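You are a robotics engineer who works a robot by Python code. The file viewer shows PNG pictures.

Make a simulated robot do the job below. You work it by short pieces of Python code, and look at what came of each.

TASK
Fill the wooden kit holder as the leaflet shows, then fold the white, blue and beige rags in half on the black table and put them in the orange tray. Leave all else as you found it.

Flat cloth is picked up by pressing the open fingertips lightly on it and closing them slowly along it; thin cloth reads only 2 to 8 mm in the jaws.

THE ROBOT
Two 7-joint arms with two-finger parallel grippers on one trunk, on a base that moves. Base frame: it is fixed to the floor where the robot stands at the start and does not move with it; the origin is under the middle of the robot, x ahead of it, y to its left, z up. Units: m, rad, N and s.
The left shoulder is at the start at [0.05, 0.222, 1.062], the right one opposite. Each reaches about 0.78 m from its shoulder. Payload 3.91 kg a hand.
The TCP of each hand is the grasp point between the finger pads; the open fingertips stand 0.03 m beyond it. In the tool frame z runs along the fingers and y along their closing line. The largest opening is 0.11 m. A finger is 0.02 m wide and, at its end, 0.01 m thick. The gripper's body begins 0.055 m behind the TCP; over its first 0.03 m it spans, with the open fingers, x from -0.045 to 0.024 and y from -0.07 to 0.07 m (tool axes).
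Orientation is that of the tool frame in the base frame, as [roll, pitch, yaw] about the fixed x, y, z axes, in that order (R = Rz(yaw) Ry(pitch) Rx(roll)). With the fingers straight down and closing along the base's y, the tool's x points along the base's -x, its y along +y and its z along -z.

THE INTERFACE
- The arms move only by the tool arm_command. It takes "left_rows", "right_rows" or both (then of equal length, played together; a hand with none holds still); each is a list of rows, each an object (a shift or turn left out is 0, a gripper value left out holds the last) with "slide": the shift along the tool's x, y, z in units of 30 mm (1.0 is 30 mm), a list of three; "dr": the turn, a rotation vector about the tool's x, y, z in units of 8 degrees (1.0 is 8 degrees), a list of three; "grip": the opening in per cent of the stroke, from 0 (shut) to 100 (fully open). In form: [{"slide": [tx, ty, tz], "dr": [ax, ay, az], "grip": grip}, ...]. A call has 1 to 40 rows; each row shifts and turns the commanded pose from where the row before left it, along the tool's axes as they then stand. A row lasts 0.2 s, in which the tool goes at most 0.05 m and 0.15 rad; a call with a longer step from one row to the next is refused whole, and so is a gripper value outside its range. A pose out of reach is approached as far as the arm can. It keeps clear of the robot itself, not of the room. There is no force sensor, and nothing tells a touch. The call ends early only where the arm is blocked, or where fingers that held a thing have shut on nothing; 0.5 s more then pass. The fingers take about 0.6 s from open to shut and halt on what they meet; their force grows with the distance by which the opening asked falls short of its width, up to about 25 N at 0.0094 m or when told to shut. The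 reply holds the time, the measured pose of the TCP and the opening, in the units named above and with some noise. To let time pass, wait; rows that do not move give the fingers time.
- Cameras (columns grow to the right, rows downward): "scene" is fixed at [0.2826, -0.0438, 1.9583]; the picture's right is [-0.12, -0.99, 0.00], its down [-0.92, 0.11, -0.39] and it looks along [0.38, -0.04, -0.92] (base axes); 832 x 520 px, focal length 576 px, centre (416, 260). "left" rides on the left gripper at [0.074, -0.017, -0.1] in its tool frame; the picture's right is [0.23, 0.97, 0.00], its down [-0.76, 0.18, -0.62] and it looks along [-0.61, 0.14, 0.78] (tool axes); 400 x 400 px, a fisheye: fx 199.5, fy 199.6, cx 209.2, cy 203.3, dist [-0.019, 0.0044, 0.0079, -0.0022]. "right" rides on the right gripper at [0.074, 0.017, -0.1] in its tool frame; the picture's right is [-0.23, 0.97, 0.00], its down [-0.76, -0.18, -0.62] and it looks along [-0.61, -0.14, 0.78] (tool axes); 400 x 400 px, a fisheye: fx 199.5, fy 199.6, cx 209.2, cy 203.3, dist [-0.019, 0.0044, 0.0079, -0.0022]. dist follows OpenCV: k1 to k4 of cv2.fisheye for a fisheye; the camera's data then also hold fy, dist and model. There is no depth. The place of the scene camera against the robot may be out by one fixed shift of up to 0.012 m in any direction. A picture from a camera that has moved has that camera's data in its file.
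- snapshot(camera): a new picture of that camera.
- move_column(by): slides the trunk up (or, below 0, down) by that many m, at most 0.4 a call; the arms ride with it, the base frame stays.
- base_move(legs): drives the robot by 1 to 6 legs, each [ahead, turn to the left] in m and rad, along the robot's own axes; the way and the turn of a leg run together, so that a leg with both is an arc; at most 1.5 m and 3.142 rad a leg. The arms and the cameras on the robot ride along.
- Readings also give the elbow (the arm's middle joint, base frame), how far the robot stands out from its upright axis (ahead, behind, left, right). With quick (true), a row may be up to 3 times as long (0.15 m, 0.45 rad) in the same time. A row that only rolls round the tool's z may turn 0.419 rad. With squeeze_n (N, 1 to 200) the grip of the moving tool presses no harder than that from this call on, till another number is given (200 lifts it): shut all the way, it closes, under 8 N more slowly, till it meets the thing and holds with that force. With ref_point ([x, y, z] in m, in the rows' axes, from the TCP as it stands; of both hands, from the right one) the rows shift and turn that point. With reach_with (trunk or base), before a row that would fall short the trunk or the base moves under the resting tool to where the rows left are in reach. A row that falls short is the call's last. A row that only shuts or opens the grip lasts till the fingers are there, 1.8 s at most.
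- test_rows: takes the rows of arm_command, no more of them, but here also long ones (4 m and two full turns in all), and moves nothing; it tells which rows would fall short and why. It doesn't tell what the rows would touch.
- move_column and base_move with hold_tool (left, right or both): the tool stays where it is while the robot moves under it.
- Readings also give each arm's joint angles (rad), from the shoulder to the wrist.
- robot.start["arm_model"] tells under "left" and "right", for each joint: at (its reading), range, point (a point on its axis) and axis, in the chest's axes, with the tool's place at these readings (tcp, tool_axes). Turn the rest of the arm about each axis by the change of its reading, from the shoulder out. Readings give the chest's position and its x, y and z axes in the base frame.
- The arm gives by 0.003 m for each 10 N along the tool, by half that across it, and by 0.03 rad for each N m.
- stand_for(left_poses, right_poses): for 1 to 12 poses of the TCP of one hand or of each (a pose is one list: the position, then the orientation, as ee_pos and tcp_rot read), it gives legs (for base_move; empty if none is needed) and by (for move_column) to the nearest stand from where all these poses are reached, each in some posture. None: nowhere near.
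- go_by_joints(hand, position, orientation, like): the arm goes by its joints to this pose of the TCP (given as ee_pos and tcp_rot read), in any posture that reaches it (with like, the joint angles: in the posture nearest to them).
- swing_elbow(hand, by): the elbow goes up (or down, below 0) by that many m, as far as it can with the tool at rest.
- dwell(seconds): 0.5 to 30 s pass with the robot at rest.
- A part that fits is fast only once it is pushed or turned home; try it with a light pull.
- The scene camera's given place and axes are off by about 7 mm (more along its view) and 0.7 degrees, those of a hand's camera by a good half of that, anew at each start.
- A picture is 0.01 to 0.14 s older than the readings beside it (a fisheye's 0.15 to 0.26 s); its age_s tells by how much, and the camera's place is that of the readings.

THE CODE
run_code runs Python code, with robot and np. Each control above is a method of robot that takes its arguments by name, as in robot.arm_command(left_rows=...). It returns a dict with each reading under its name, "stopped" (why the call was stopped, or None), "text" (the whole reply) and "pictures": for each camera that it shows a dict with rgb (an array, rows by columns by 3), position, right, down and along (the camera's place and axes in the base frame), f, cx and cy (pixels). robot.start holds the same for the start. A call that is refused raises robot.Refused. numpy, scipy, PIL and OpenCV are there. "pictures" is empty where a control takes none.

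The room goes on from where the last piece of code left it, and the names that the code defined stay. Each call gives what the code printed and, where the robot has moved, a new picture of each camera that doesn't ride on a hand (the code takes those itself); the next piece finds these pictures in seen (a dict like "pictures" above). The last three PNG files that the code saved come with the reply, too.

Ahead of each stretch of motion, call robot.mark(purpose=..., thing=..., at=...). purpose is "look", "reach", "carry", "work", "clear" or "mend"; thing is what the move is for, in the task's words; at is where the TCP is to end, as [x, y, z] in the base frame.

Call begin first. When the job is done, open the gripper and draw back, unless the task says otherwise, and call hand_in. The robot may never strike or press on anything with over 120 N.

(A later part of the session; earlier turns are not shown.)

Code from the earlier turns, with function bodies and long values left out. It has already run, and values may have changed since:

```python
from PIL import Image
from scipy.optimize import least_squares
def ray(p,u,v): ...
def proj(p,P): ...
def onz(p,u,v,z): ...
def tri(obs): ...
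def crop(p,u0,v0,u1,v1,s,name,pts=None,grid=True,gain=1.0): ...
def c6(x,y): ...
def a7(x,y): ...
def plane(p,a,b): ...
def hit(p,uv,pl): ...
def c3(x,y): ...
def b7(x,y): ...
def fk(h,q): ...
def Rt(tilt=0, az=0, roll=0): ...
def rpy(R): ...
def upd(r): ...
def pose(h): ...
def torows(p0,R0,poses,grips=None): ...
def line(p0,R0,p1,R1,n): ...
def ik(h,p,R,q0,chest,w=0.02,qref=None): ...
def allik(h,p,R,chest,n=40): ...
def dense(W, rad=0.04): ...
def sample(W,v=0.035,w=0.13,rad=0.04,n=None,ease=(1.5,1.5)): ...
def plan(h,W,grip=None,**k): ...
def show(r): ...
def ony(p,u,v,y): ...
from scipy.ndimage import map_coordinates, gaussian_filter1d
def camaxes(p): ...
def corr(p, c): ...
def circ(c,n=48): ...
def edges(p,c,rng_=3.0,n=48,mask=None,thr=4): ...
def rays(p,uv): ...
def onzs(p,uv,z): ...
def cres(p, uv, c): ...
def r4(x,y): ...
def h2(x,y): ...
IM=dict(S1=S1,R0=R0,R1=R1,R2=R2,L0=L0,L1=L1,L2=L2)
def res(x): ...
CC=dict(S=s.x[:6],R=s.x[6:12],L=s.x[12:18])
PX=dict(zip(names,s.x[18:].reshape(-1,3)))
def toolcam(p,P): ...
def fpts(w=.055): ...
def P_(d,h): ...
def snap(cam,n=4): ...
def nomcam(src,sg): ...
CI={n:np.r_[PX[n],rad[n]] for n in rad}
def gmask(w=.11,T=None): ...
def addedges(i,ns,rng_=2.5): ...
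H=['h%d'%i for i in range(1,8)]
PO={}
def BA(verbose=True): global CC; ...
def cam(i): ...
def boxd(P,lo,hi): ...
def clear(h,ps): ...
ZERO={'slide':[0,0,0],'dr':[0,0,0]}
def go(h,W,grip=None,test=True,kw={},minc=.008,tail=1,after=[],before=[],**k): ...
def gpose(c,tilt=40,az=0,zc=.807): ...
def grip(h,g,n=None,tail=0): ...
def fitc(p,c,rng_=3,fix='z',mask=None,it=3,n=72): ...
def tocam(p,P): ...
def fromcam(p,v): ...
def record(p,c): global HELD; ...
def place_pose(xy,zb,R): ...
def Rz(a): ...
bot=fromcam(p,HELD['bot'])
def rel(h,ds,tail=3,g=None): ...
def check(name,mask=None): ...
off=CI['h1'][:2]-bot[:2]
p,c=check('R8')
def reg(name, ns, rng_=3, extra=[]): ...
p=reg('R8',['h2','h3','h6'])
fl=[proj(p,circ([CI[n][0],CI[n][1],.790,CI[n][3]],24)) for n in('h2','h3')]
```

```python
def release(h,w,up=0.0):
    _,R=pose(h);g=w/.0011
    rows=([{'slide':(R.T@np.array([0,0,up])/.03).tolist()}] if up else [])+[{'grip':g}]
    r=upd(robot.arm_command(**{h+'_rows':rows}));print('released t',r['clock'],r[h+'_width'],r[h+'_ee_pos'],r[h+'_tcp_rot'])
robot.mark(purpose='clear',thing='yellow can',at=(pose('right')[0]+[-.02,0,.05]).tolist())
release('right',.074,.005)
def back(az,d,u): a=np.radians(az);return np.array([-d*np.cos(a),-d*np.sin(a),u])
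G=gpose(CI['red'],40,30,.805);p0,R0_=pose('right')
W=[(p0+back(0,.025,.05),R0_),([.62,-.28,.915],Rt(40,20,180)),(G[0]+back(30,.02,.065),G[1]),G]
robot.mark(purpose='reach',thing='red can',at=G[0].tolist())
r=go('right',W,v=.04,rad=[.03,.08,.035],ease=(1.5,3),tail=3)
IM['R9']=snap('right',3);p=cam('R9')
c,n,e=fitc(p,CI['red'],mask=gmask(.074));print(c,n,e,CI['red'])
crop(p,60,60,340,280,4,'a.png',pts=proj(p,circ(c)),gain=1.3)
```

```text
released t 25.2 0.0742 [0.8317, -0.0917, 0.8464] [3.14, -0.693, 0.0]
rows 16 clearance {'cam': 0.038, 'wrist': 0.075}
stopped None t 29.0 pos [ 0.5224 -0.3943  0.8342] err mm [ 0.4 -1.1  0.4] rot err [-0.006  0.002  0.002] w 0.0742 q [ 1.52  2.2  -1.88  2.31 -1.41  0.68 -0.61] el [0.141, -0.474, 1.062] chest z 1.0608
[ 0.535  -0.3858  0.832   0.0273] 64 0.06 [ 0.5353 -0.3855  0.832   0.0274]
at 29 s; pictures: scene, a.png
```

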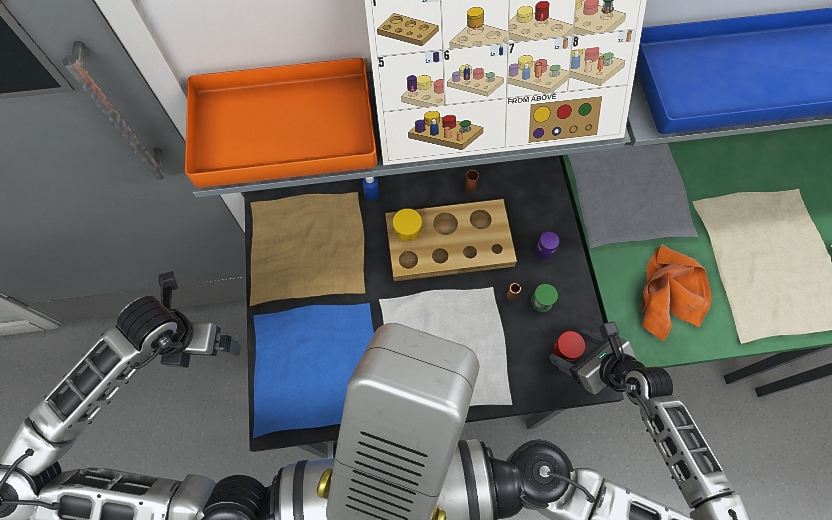

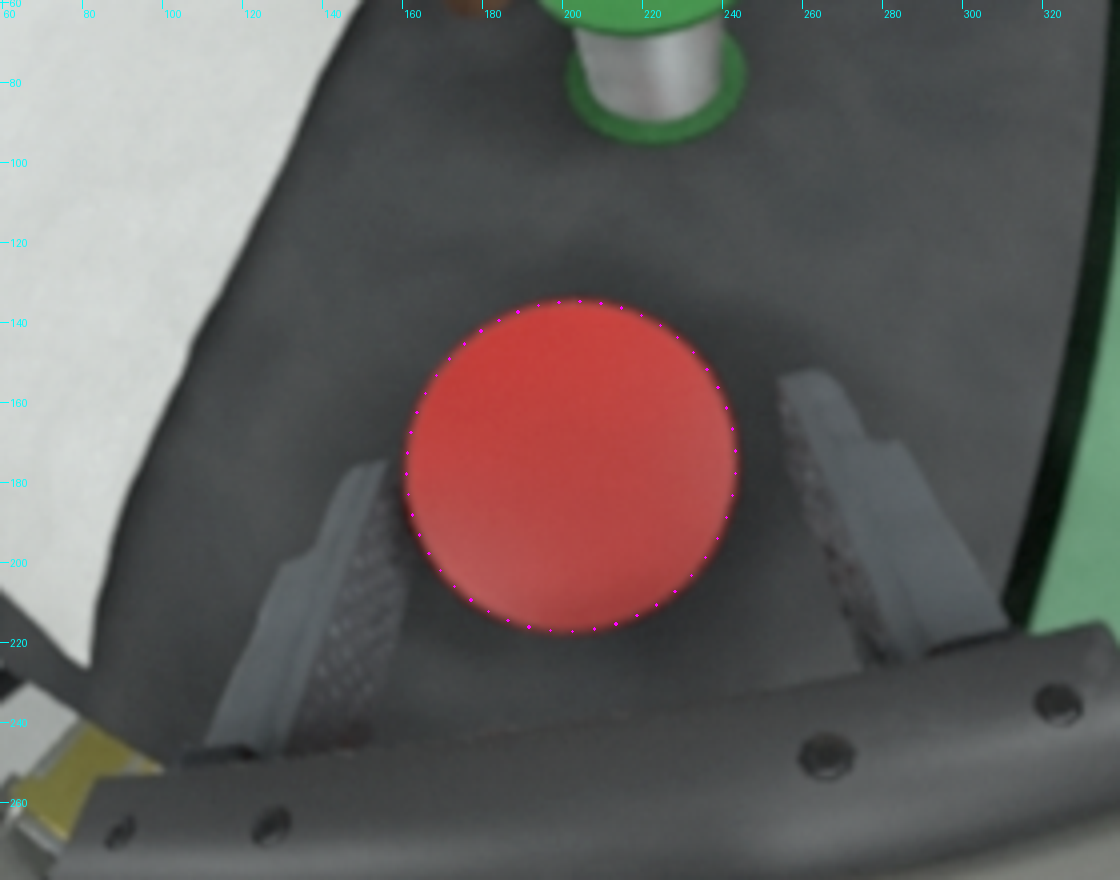

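```python
grip('right',0,10,tail=1)
IM['R10']=snap('right',4);p=cam('R10')
c,n,e=fitc(p,CI['red'],mask=gmask(.11));print(c,n,e);record(p,c)
Rc=HELD['R'];p0,_=pose('right');R1_=Rz(-30)@Rc
W=[(p0+[0,0.005,.068],Rc),place_pose((.64,-.26),.848,Rz(-15)@Rc),place_pose((.80,-.178),.835,R1_),place_pose(CI['h2'][:2]+[.001,0],.822,R1_),place_pose(CI['h2'][:2]+[.001,0],.812,R1_)]
robot.mark(purpose='carry',thing='red can',at=place_pose(CI['h2'],.79,R1_)[0].tolist())
go('right',W,v=.035,tail=3,rad=[.03,.08,.04,.01],ease=(1.5,2.5))
def hover(name,hole,ns,extra=[]):
    global OFF
    IM[name]=snap('right',4);p=reg(name,ns,extra=extra);top=fromcam(p,HELD['top'])
    c,n,e=fitc(p,np.r_[top,HELD['r']],fix='r',mask=HM);bot=fromcam(p,HELD['bot'])
    OFF=np.r_[CI[hole][:2],.790]-bot
    print('slip mm',((c[:3]-top)*1e3).round(1),n,e,'bottom',bot,'axis',(top-bot)*1e3,'OFF mm',(OFF*1e3).round(1))
    crop(p,40,40,400,280,4,'a.png',pts=np.vstack([proj(p,circ(c))]+[proj(p,circ(CI[n])) for n in ns+[hole]]+[proj(p,PX[n]) for n in ['cFL','cFR','cNL','cNR']]),gain=1.3)
    return p
HM=gmask(.11)
p=hover('R11','h2',['h3','h7','pipeB'])
```

```text
grip None t 30.6 w 0.0545 [0.5222, -0.3938, 0.8342] [3.135, -0.693, 0.529]
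[ 0.5354 -0.3861  0.832   0.0273] 72 0.09
rows 15 clearance {'cam': 0.046, 'wrist': 0.062}
stopped None t 34.3 pos [ 0.8316 -0.1763  0.8688] err mm [-0.2  0.   1.6] rot err [ 0.    -0.007 -0.   ] w 0.0545 q [ 1.45  0.73 -1.56  1.71 -2.3   1.17  1.13] el [0.534, -0.404, 1.032] chest z 1.0605
reg R11 [-0.8  0.6 -0.2] [-0.0007  0.     -0.0003] {'h3': 34, 'pipeB': 48} 0.2
slip mm [ 0.   0.  -0.2] 69 0.16 bottom [ 0.8461 -0.1757  0.8135] axis [-0.2559  0.0252 53.0421] OFF mm [ -0.   -0.6 -23.5]
at 34 s; pictures: scene, a.png
```

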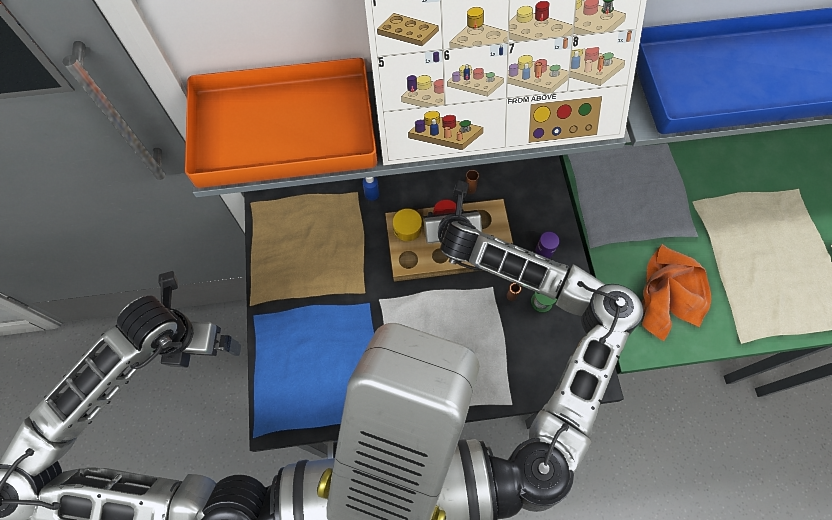

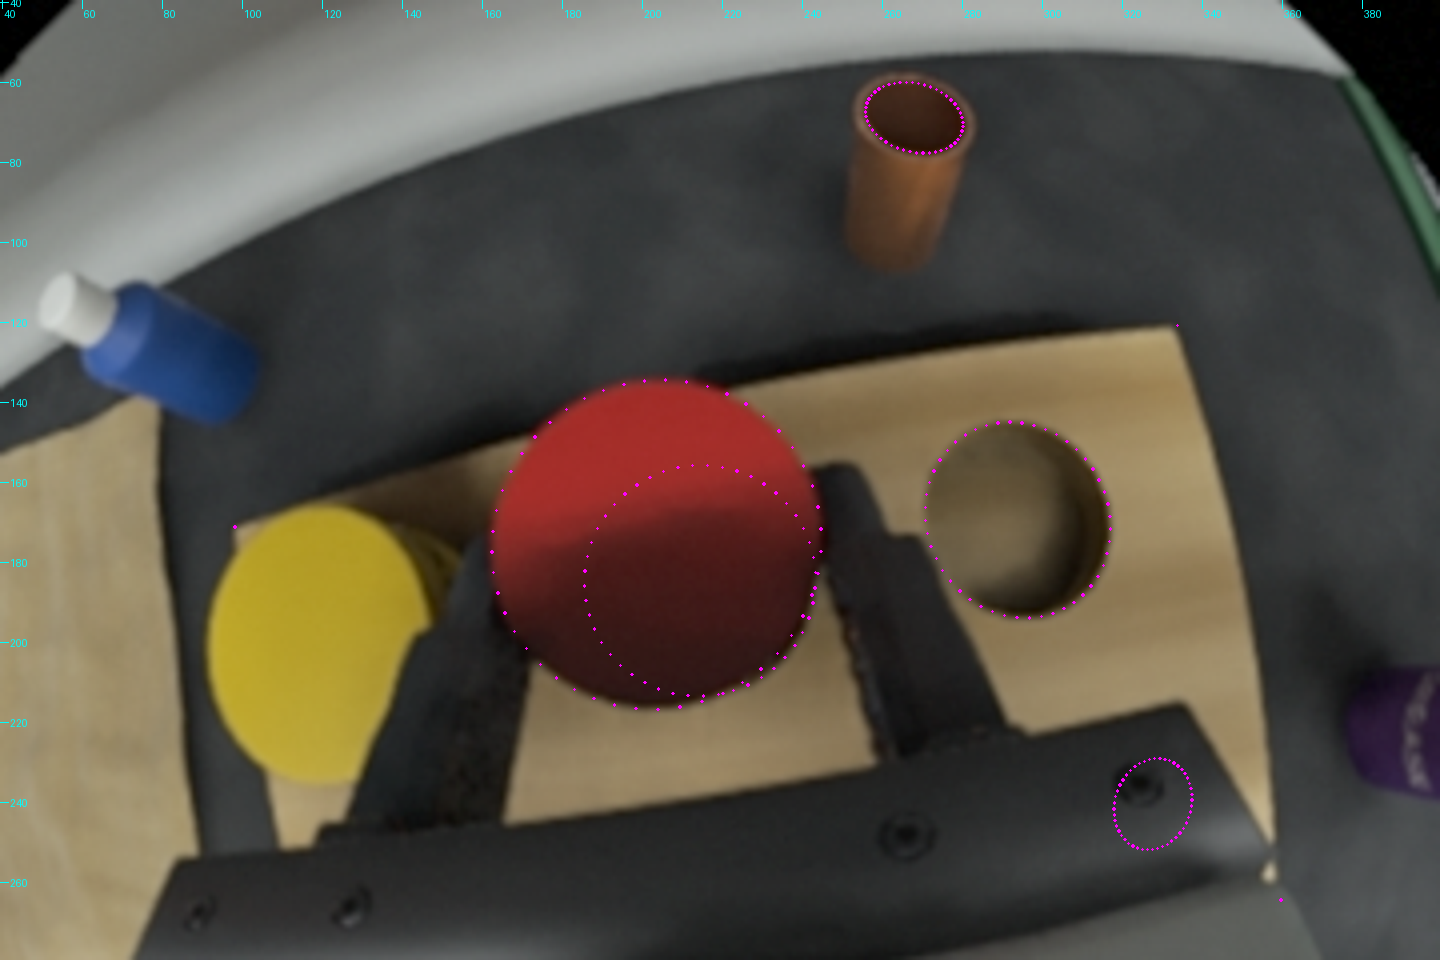

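```python
def insert(name,ns,over=.002):
    dz=OFF[2]-over;n=int(np.ceil(-(dz+.003)/.005))
    rel('right',[[OFF[0],OFF[1],-.003]]+[[0,0,(dz+.003)/n]]*n,tail=2)
    IM[name]=snap('right',4);p=reg(name,ns);top=fromcam(p,HELD['top'])
    c,n,e=fitc(p,np.r_[top,HELD['r']],fix='r',mask=HM,rng_=5);bot=fromcam(p,HELD['bot'])
    print('slip mm',((c[:3]-top)*1e3).round(1),n,e,'bottom',bot,'top',c)
    crop(p,40,40,400,280,4,'a.png',pts=np.vstack([proj(p,circ(c))]+[proj(p,circ(CI[n])) for n in ns]+[proj(p,PX[n]) for n in ['cFL','cFR','cNL','cNR']]),gain=1.3)
    return p,c
CI['Y'],n,e=fitc(p,[*CI['h1'][:2],.8365,.032],fix='r',mask=gmask(.055));print(CI['Y'],n,e)
p,c=insert('R12',['h3','pipeB','Y'])
```

```text
[ 0.8455 -0.0893  0.8371  0.032 ] 42 0.09
stopped None t 36.0 moved mm [  0.2  -0.4 -22.9] asked [ -0.   -0.6 -25.5] rot [3.133, -0.705, 0.005] w 0.0545
reg R12 [-0.7  0.6 -0.3] [-0.0003  0.0001 -0.0005] {'h3': 38, 'pipeB': 42, 'Y': 37} 0.19
slip mm [ 0.1  0.  -0.5] 64 0.17 bottom [ 0.8469 -0.1763  0.7904] top [ 0.8464 -0.1762  0.8429  0.0273]
at 36 s; pictures: scene, a.png
```

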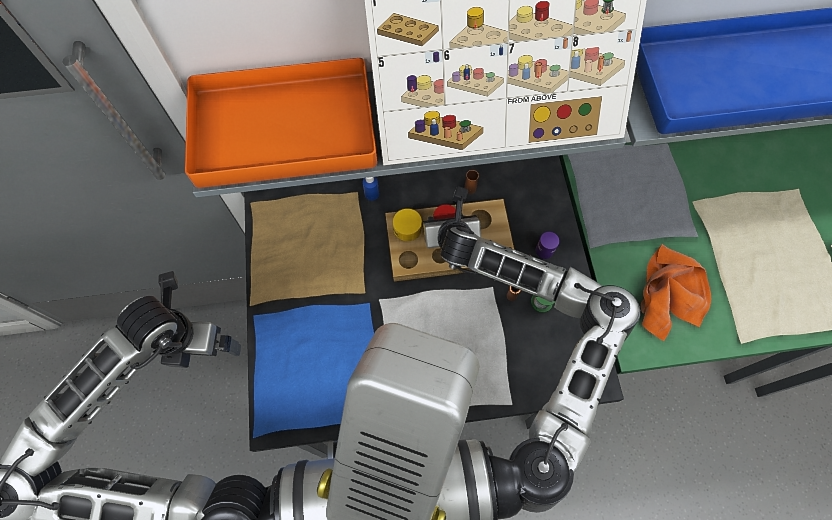

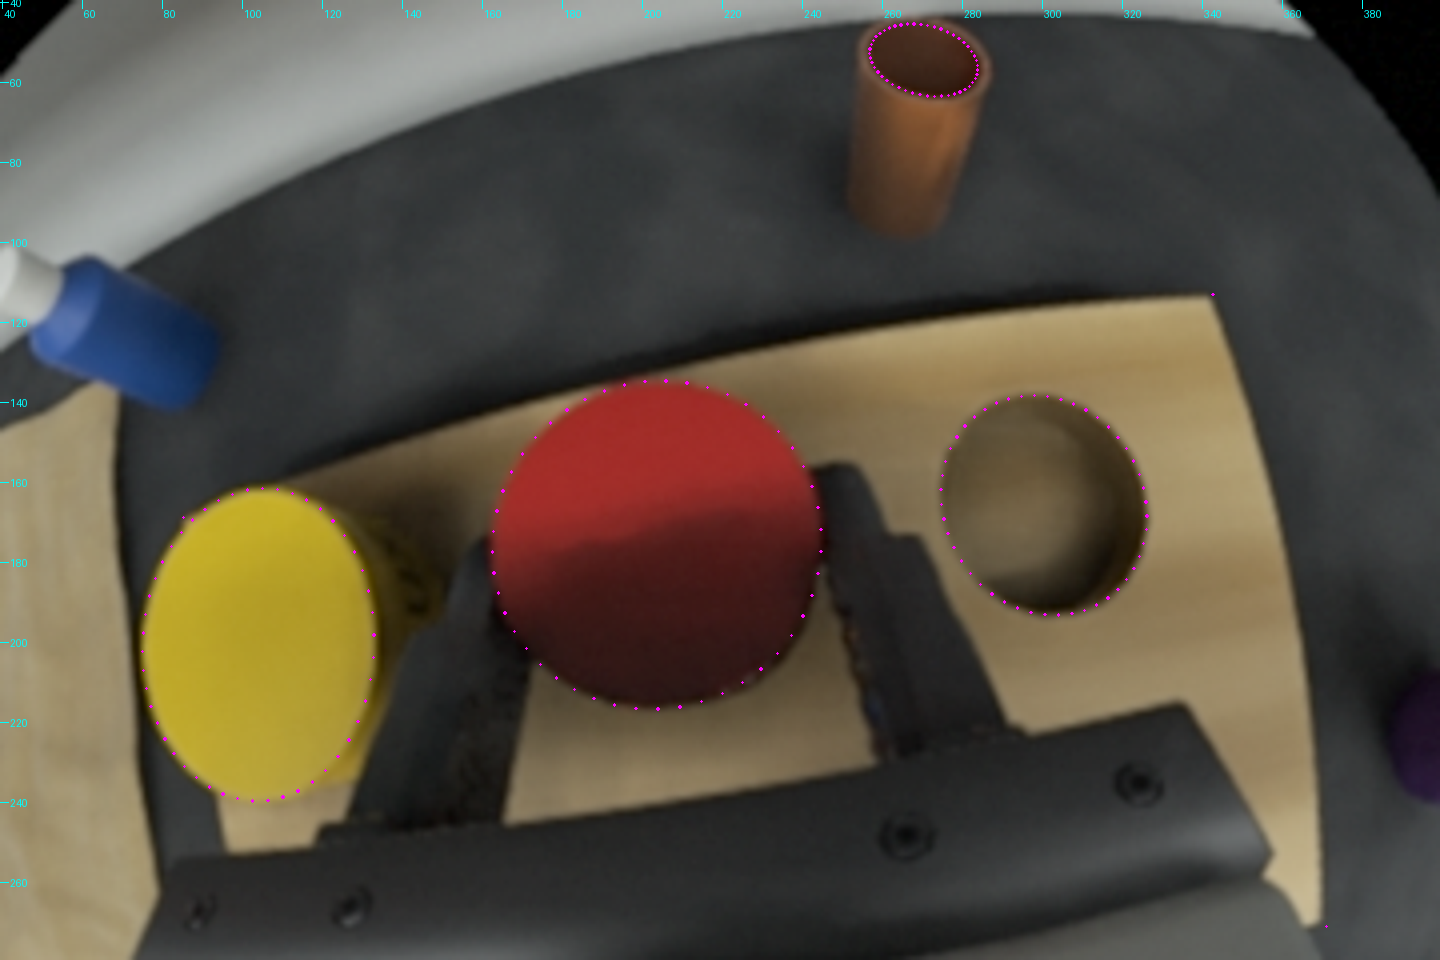

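```python
CI['Rd']=c.copy()
for i in('R9','R1'):
    q=cam(i);print(fitc(q,[*CI['green'][:2],.780,.023],fix='z',rng_=2))
robot.mark(purpose='clear',thing='red can',at=(pose('right')[0]+[-.02,0,.05]).tolist())
release('right',.064,.002)
az=25;G=(np.r_[CI['green'][:2],.8355]+back(az,.010,0),Rt(40,az,180));p0,R0_=pose('right')
W=[(p0+back(0,.025,.05),R0_),(G[0]+back(az,.02,.065),G[1]),G]
robot.mark(purpose='reach',thing='green spool',at=G[0].tolist())
r=go('right',W,v=.04,rad=[.03,.035],ease=(1.5,3),tail=3)
IM['R13']=snap('right',3);p=cam('R13')
c,n,e=fitc(p,CI['green'],mask=gmask(.064));print(c,n,e,CI['green'])
crop(p,60,60,340,280,4,'a.png',pts=proj(p,circ(c)),gain=1.3)
```

```text
(array([ 0.6463, -0.3592,  0.78  ,  0.0234]), 55, 0.13)
(array([ 0.6473, -0.3593,  0.78  ,  0.0239]), 39, 0.09)
released t 36.7 0.0644 [0.8314, -0.1764, 0.8453] [3.135, -0.696, 0.005]
rows 12 clearance {'cam': 0.04, 'wrist': 0.076}
stopped None t 39.8 pos [ 0.6384 -0.3644  0.8347] err mm [ 0.3 -0.8 -0.8] rot err [ 0.007 -0.002 -0.001] w 0.0644 q [ 1.38  1.74 -1.71  2.16 -1.74  0.58  0.02] el [0.271, -0.519, 1.064] chest z 1.0607
[ 0.647  -0.3596  0.8257  0.0236] 67 0.11 [ 0.6472 -0.3594  0.8257  0.0239]
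at 40 s; pictures: scene, a.png
```

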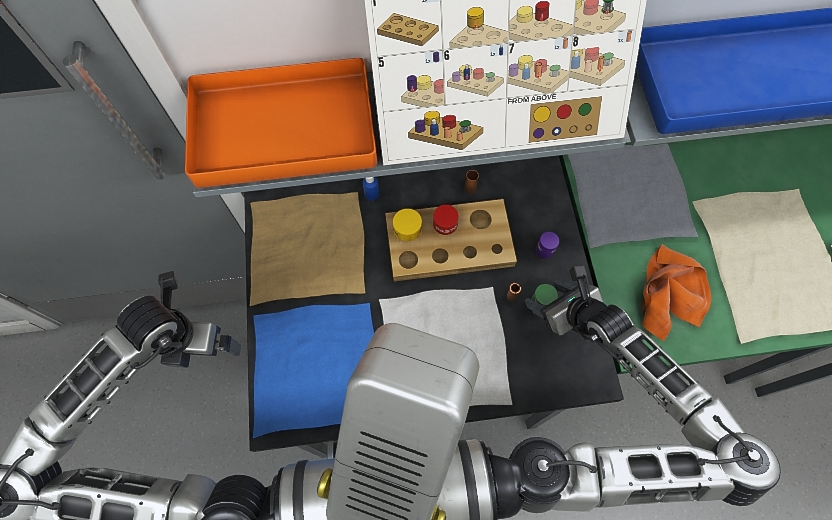

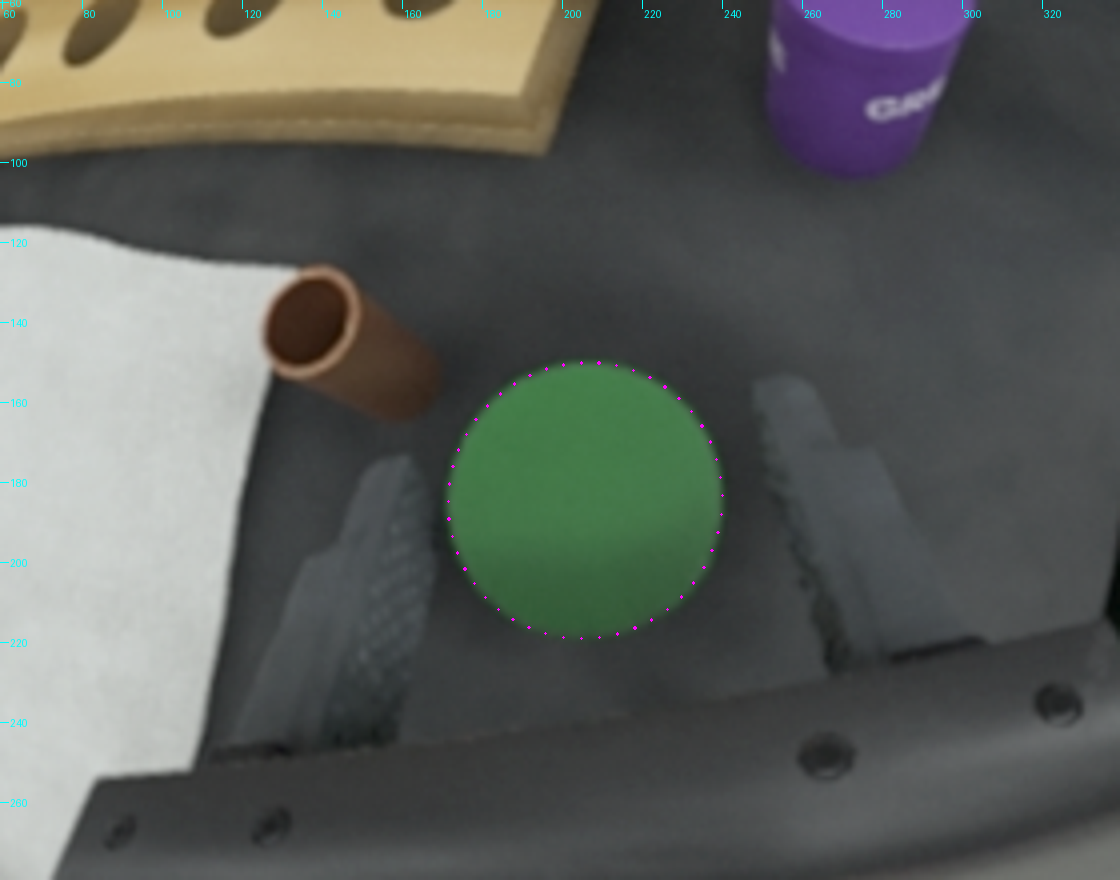

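```python
def ledges(p,A,B,rng_=3,n=40,mask=None):
    X=A+(B-A)*np.linspace(.04,.96,n)[:,None];uv=proj(p,X);t=proj(p,X+(B-A)*.001)-uv;nr=np.c_[t[:,1],-t[:,0]];nr/=np.linalg.norm(nr,axis=1)[:,None]
    s=np.arange(-rng_-1,rng_+1.01,.25);img=p['rgb'].astype(float);out=[]
    for k in range(n):
        q=uv[k]+s[:,None]*nr[k]
        if q.min()<1 or q.max()>398 or (mask is not None and mask[q[:,1].round().astype(int),q[:,0].round().astype(int)].any()): continue
        pr=np.stack([map_coordinates(img[...,j],[q[:,1],q[:,0]],order=1) for j in range(3)],1)
        hi=pr[np.argmax(pr.sum(1))];lo=pr[np.argmin(pr.sum(1))]
        if not(hi[0]>hi[1]>hi[2]>.35*hi[0] and hi[0]>90 and lo.max()<80 and np.ptp(lo)<28): continue
        g=np.linalg.norm(gaussian_filter1d(pr,2.5,axis=0,order=1,mode='nearest'),axis=1);i=4+np.argmax(g[4:-4])
        if i in(4,len(s)-5): continue
        d=(g[i-1]-g[i+1])/(2*(g[i-1]-2*g[i]+g[i+1]));out.append(uv[k]+(s[i]+d*.25)*nr[k])
    return np.array(out).reshape(-1,2)
ZH=CI['h1'][2]
LN={'far':[PX['cFL'].copy(),PX['cFR'].copy()],'right':[PX['cFR'].copy(),PX['cNR'].copy()],'left':[PX['cNL'].copy(),PX['cFL'].copy()]}
def lres(p,e,L):
    X=onzs(p,e,ZH);d=L[1]-L[0];d/=np.linalg.norm(d);return (X-L[0])@np.array([-d[1],d[0],0])
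for k,ims in(('far',['R6','R8','R11','R12','R2']),('right',['R11','R12','R6']),('left',['R6','R8','R2'])):
    L=LN[k];d=L[1]-L[0];ln=np.linalg.norm(d);d/=ln;nn=np.array([-d[1],d[0],0]);T=[];D=[]
    for i in ims:
        q=cam(i);e=ledges(q,*L,2,mask=gmask(IM[i].get('w',.11)))
        if len(e): r_=lres(q,e,L);T+=list((onzs(q,e,ZH)-L[0])@d/ln);D+=list(r_);print(k,i,len(e),round(np.median(r_)*1e3,2),round(r_.std()*1e3,2))
    T=np.array(T);D=np.array(D);s=least_squares(lambda x:(x[0]*(1-T)+x[1]*T-D)*1e3,[0,0],loss='cauchy',f_scale=.3).x
    LN[k]=[L[0]+nn*s[0],L[1]+nn*s[1]];print(s*1e3)
def reg(name,ns,rng_=3,extra=[]):
    m=gmask(IM[name].get('w',.11));PO[name]=np.zeros(6)
    for k in range(2):
        p=cam(name);r_=rng_ if k==0 else 1.5
        E={n:edges(p,CI[n],r_,mask=m) if n in CI else ledges(p,*LN[n],r_,mask=m) for n in ns};E={n:e for n,e in E.items() if len(e)>5}
        def f(x):
            q=corr(IM[name],CC['R']+x)
            return np.concatenate([cres(q,e,CI[n])/(.5 if n[0]=='h' else .8) if n in CI else lres(q,e,LN[n])/.0004 for n,e in E.items()]+[x/np.r_[[.001]*3,[.0012]*3]])
        s=least_squares(f,PO[name],loss='cauchy',f_scale=1.5,x_scale=.001);PO[name]=s.x
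    print('reg',name,(camaxes(IM[name])@s.x[:3]*1e3).round(1),s.x[3:].round(4),{n:len(e) for n,e in E.items()},round(float(np.median(abs(s.fun)))*.5,2));return cam(name)
grip('right',0,10,tail=1)
IM['R14']=snap('right',4);p=cam('R14')
c,n,e=fitc(p,CI['green'],mask=gmask(.11));print(c,n,e);record(p,c)
Rc=HELD['R'];p0,_=pose('right');R1_=Rz(-25)@Rc
W=[(p0+[0,0,.064],Rc),place_pose((.80,-.27),.84,R1_),place_pose(CI['h3'][:2]+[.0008,-.0005],.824,R1_),place_pose(CI['h3'][:2]+[.0008,-.0005],.811,R1_)]
robot.mark(purpose='carry',thing='green spool',at=place_pose(CI['h3'],.79,R1_)[0].tolist())
go('right',W,v=.03,tail=3,rad=[.03,.04,.01],ease=(1.5,2.5))
p=hover('R15','h3',['far','right','pipeB','Rd'])
```

```text
far R6 31 -0.33 0.07
far R8 34 -0.55 0.09
far R11 20 -0.45 0.08
far R12 26 -0.5 0.07
far R2 40 0.08 0.15
[-0.2945 -0.4433]
right R11 23 -1.62 0.13
right R12 25 -1.66 0.14
right R6 11 -1.18 0.11
[-1.3388 -2.2271]
left R6 8 -0.4 0.15
left R8 6 -0.59 0.06
left R2 40 0.55 0.31
[0.3416 0.5388]
grip None t 41.8 w 0.0464 [0.6383, -0.3642, 0.8347] [-3.136, -0.703, 0.433]
[ 0.6475 -0.3597  0.8257  0.0236] 68 0.18
rows 12 clearance {'cam': 0.04, 'wrist': 0.061}
stopped None t 45.1 pos [ 0.8374 -0.2565  0.8657] err mm [-0.1  0.3 -1. ] rot err [-0.003  0.005  0.003] w 0.0464 q [ 1.44  0.91 -1.56  1.68 -2.21  1.02  0.96] el [0.497, -0.444, 1.037] chest z 1.0619
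reg R15 [-0.   0.4 -1. ] [-0.0002  0.0002 -0.0002] {'far': 17, 'right': 10, 'pipeB': 48, 'Rd': 32} 0.13
slip mm [ 0.2  0.2 -1.3] 62 0.15 bottom [ 0.847  -0.2562  0.8089] axis [ 0.2878  0.1604 46.7395] OFF mm [ -0.1   0.1 -18.9]
Traceback (most recent call last):
  File "code33", line 43, in <module>
    p=hover('R15','h3',['far','right','pipeB','Rd'])
  File "code30", line 15, in hover
    crop(p,40,40,400,280,4,'a.png',pts=np.vstack([proj(p,circ(c))]+[proj(p,circ(CI[n])) for n in ns+[hole]]+[proj(p,PX[n]) for n in ['cFL','cFR','cNL','cNR']]),gain=1.3)
                                                                                ~~^^^
KeyError: 'far'
at 45 s; pictures: scene
```

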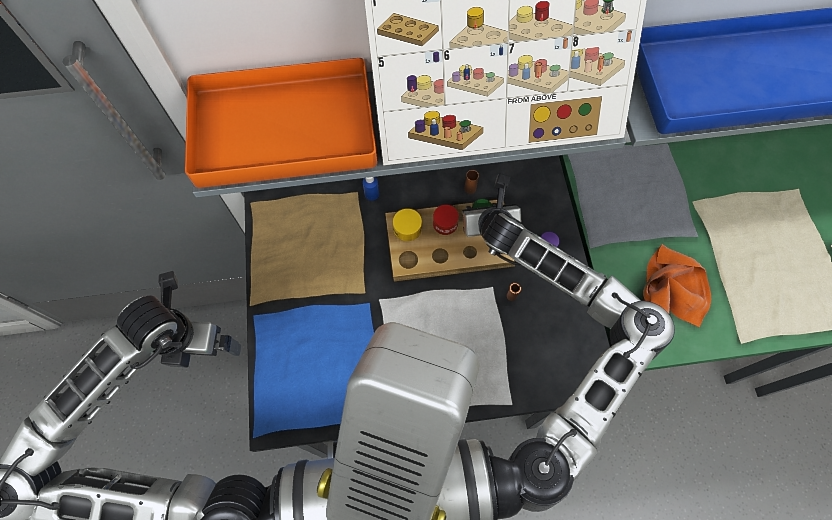

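```python
def feat(p,n): return proj(p,circ(CI[n])) if n in CI else proj(p,LN[n][0]+(LN[n][1]-LN[n][0])*np.linspace(0,1,40)[:,None])
def hover(name,hole,ns):
    global OFF
    IM[name]=snap('right',4);p=reg(name,ns);top=fromcam(p,HELD['top'])
    c,n,e=fitc(p,np.r_[top,HELD['r']],fix='r',mask=HM,rng_=HELD.get('rng',3));bot=fromcam(p,HELD['bot'])
    OFF=np.r_[CI[hole][:2],.790]-bot
    print('slip mm',((c[:3]-top)*1e3).round(1),n,e,'bottom',bot,'axis',(top-bot)*1e3,'OFF mm',(OFF*1e3).round(1))
    crop(p,40,20,400,280,4,'a.png',pts=np.vstack([proj(p,circ(np.r_[top,HELD['r']]))]+[feat(p,n) for n in ns+[hole]]),gain=1.3)
    return p
def insert(name,ns,over=.002):
    dz=OFF[2]-over;n=int(np.ceil(-(dz+.001)/.005))
    rel('right',[[OFF[0],OFF[1],-.001]]+[[0,0,(dz+.001)/n]]*n,tail=2)
    IM[name]=snap('right',4);p=reg(name,ns);top=fromcam(p,HELD['top'])
    c,n,e=fitc(p,np.r_[top,HELD['r']],fix='r',mask=HM,rng_=HELD.get('rng',5));bot=fromcam(p,HELD['bot'])
    print('slip mm',((c[:3]-top)*1e3).round(1),n,e,'bottom',bot,'top',c)
    crop(p,40,20,400,280,4,'a.png',pts=np.vstack([proj(p,circ(np.r_[top,HELD['r']]))]+[feat(p,n) for n in ns]),gain=1.3)
    return p,c
p=hover('R15','h3',['far','right','pipeB','Rd'])
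```

```text
reg R15 [-0.1  0.3 -1. ] [-0.0002  0.0002 -0.0001] {'far': 17, 'right': 10, 'pipeB': 48, 'Rd': 32} 0.14
slip mm [ 0.2  0.2 -1.3] 62 0.1 bottom [ 0.847  -0.2563  0.8089] axis [ 0.2882  0.1597 46.7395] OFF mm [ -0.1   0.1 -18.9]
at 45 s; pictures: a.png
```

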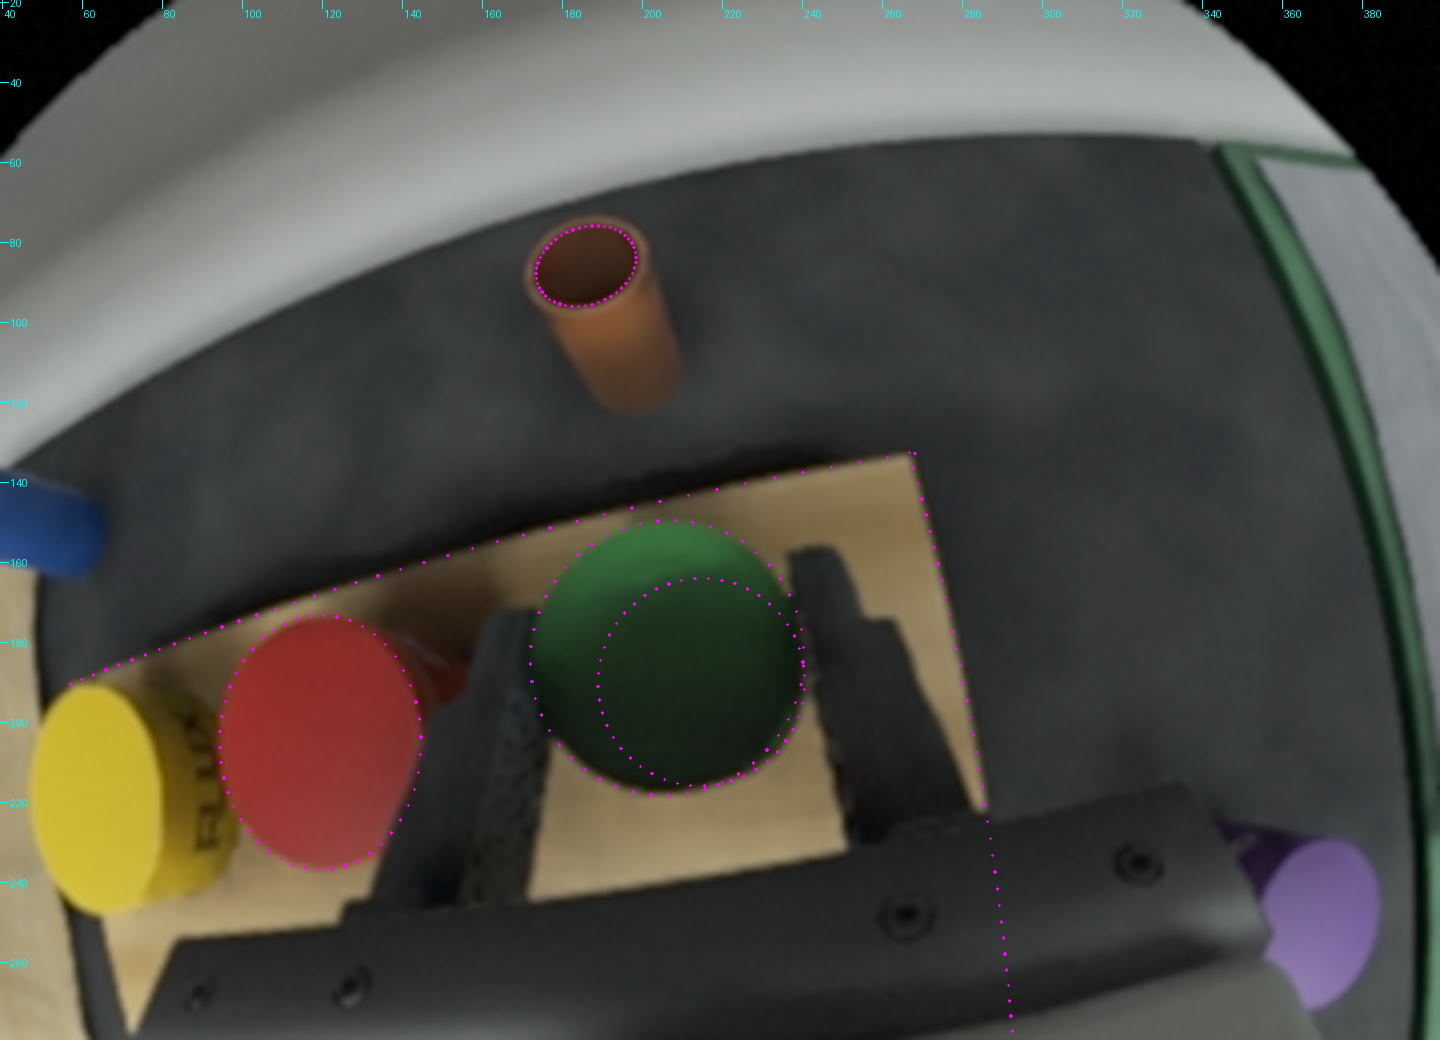

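```python
p,c=insert('R16',['far','right','pipeB','Rd'])
```

```text
stopped None t 46.5 moved mm [  0.4  -0.4 -19. ] asked [ -0.1   0.1 -20.9] rot [-3.138, -0.7, 0.0] w 0.0464
reg R16 [-0.1  0.4 -0.6] [-0.0003  0.0002 -0.0002] {'far': 25, 'right': 13, 'pipeB': 48, 'Rd': 38} 0.14
slip mm [ 0.1  0.2 -1.1] 60 0.16 bottom [ 0.8475 -0.2565  0.7902] top [ 0.8477 -0.2562  0.8358  0.0236]
at 47 s; pictures: scene, a.png
```

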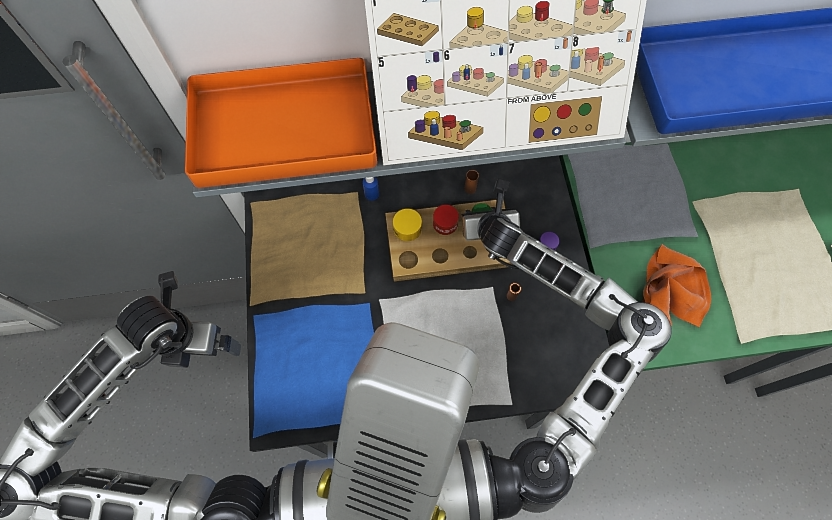

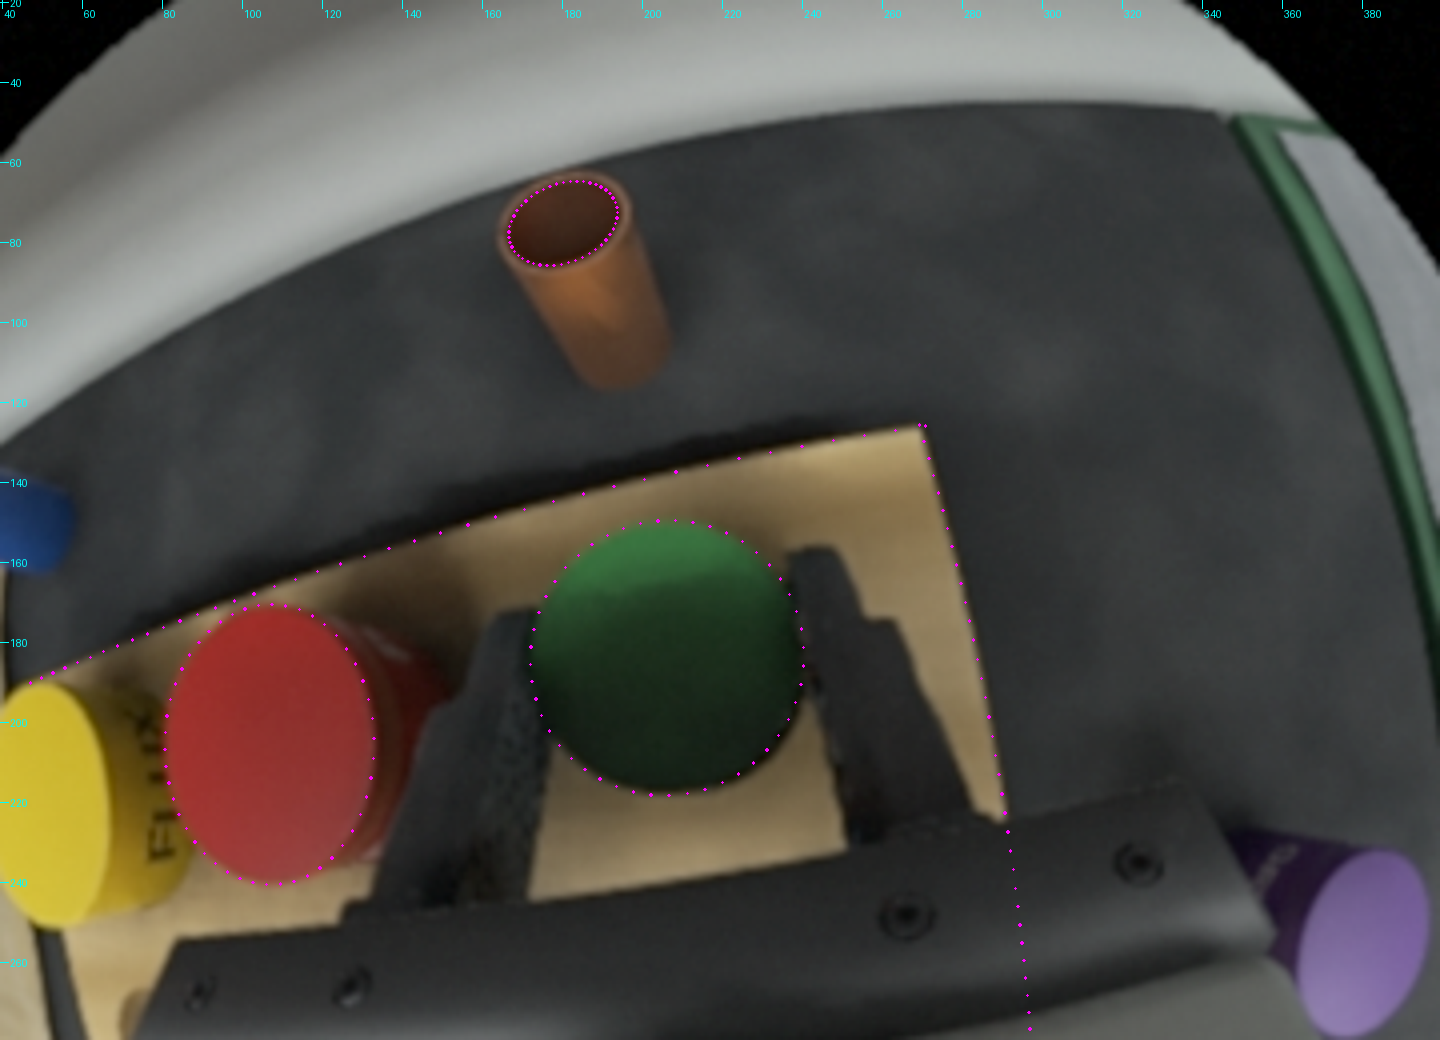

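```python
CI['G']=np.r_[c[:2],.8368,.0236]
robot.mark(purpose='clear',thing='green spool',at=(pose('right')[0]+[-.02,0,.05]).tolist())
release('right',.058,.002)
G=gpose(CI['purple'],40,0,.805);p0,R0_=pose('right')
W=[(p0+back(0,.02,.05),R0_),(G[0]+back(0,.012,.062),G[1]),G]
robot.mark(purpose='reach',thing='purple can',at=G[0].tolist())
r=go('right',W,v=.035,rad=[.03,.035],ease=(1.5,3),tail=3)
IM['R17']=snap('right',3);p=cam('R17')
c,n,e=fitc(p,CI['purple'],mask=gmask(.058));print(c,n,e,CI['purple'])
assert r and np.linalg.norm(c[:2]-CI['purple'][:2])<.003
grip('right',0,10,tail=1)
IM['R18']=snap('right',4);p=cam('R18')
c,n,e=fitc(p,CI['purple'],mask=gmask(.11));print(c,n,e);record(p,c)
crop(p,60,60,340,280,3,'b.png',pts=proj(p,circ(c)),gain=1.3)
Rc=HELD['R'];p0,_=pose('right')
W=[(p0+[0,0.005,.05],Rc),place_pose((.762,-.13),.83,Rc),place_pose(CI['h4'][:2]+[.001,-.0005],.826,Rc),place_pose(CI['h4'][:2]+[.001,-.0005],.812,Rc)]
robot.mark(purpose='carry',thing='purple can',at=place_pose(CI['h4'],.79,Rc)[0].tolist())
go('right',W,v=.03,tail=3,rad=[.02,.03,.012],ease=(1.5,2.5))
p=hover('R19','h4',['left','h5','h6','Y','Rd'])
```

```text
released t 47.4 0.0574 [0.8377, -0.2569, 0.8477] [-3.138, -0.7, 0.0]
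rows 10 clearance {'cam': 0.033, 'wrist': 0.066}
stopped None t 50.1 pos [ 0.7493 -0.3909  0.8336] err mm [-0.6 -0.4 -0.2] rot err [ 0.003 -0.002  0.002] w 0.0574 q [ 1.36  1.39 -1.61  1.88 -2.15  0.77  0.75] el [0.372, -0.511, 1.044] chest z 1.0598
[ 0.7652 -0.3908  0.8328  0.0205] 63 0.12 [ 0.7653 -0.3905  0.8328  0.0205]
grip None t 51.7 w 0.0403 [0.7495, -0.3908, 0.8338] [-3.138, -0.702, 0.0]
[ 0.7653 -0.3905  0.8328  0.0204] 72 0.11
rows 14 clearance {'cam': 0.068, 'wrist': 0.13}
stopped None t 55.2 pos [ 0.7561 -0.0844  0.8648] err mm [ 1.3  0.4 -2. ] rot err [-0.     0.002 -0.   ] w 0.0403 q [ 1.43  0.56 -1.58  1.94 -2.4   1.42  1.45] el [0.56, -0.364, 1.024] chest z 1.0604
reg R19 [-1.7  0.5  0.6] [-0.0002  0.0006 -0.0049] {'left': 24, 'h5': 39, 'h6': 48, 'Y': 48, 'Rd': 46} 0.24
slip mm [-0.2 -0.2  0.3] 66 0.12 bottom [ 0.7702 -0.0837  0.8105] axis [ 0.0255  0.0202 53.8429] OFF mm [ -0.7  -0.4 -20.5]
at 55 s; pictures: scene, b.png, a.png
```

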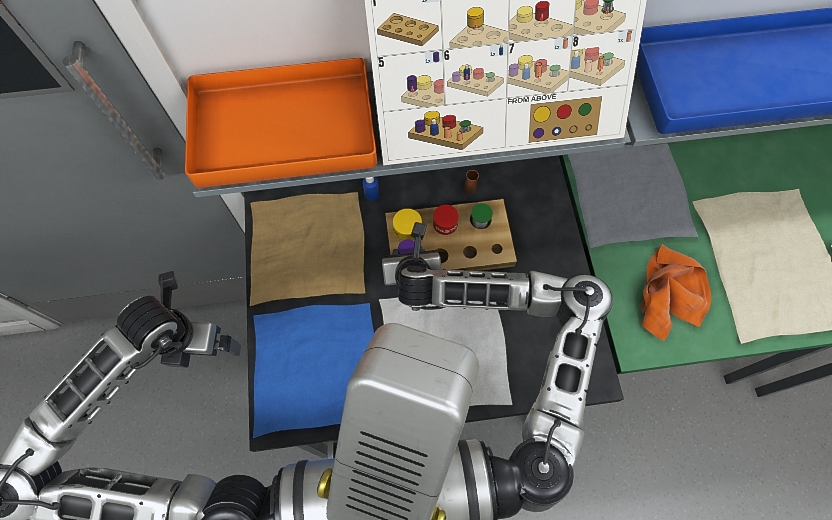

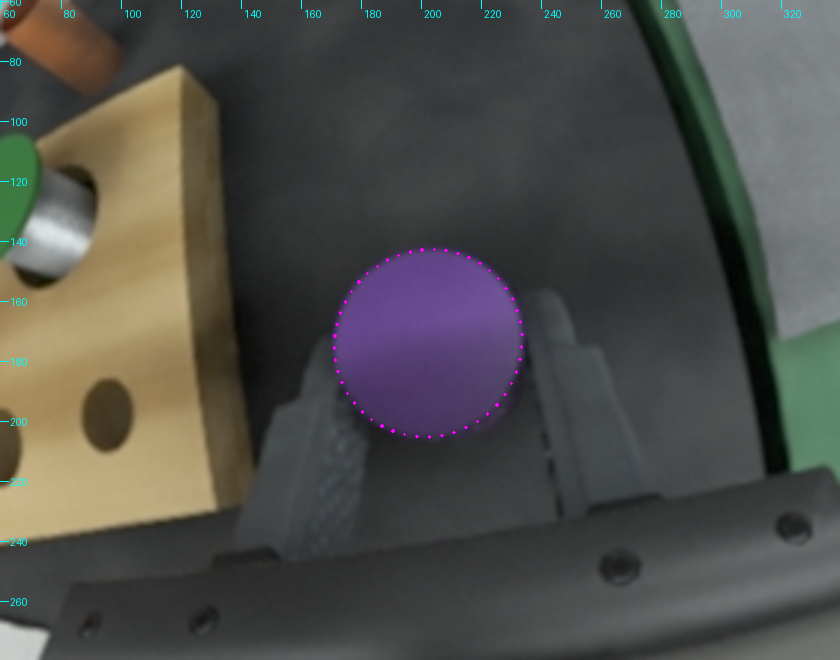

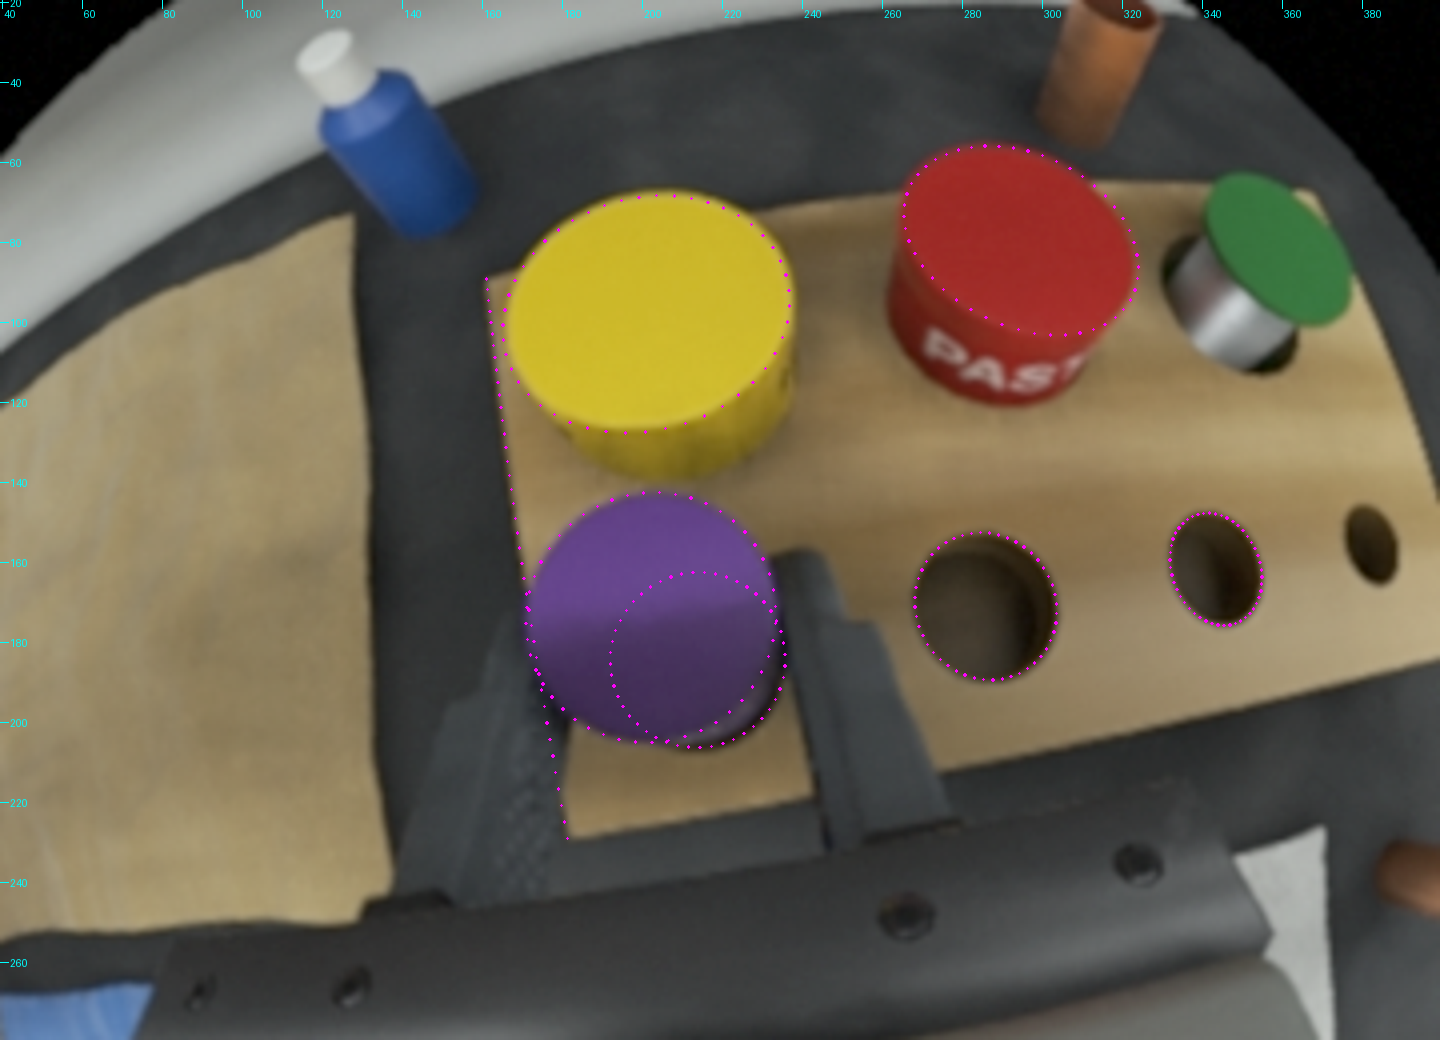

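```python
p=hover('R19','h4',['h5','h6','h7'])
for n in('Y','Rd','G'): print(n,CI[n],fitc(p,CI[n],fix='zr'))
crop(p,160,130,310,240,10,'a.png',pts=np.vstack([feat(p,n) for n in['h4','h5']]),gain=1.6)
ims=[crop(cam('R6'),95,65,165,135,10,None,gain=1.5),crop(cam('R19'),100,20,170,90,10,None,gain=1.5),crop(cam('R11'),40,90,110,160,10,None,gain=1.5),crop(cam('R7'),90,60,160,130,10,None,gain=1.5)]
Image.fromarray(np.vstack([np.hstack(ims[:2]),np.hstack(ims[2:])])).save('b.png')
```

```text
reg R19 [-0.9  0.3  0.1] [0.     0.0009 0.0007] {'h5': 39, 'h6': 48, 'h7': 48} 0.11
slip mm [-0.2 -0.2  0.3] 64 0.13 bottom [ 0.771  -0.084   0.8101] axis [ 0.059   0.0244 53.8429] OFF mm [ -1.5  -0.  -20.1]
Y [ 0.8455 -0.0893  0.8371  0.032 ] (array([ 0.8466, -0.091 ,  0.8371,  0.032 ]), 72, 0.14)
Rd [ 0.8464 -0.1762  0.8429  0.0273] (array([ 0.8462, -0.1757,  0.8429,  0.0273]), 71, 0.22)
G [ 0.8477 -0.2562  0.8368  0.0236] (array([ 0.8476, -0.2567,  0.8368,  0.0236]), 65, 0.26)
at 55 s; pictures: a.png, b.png
```

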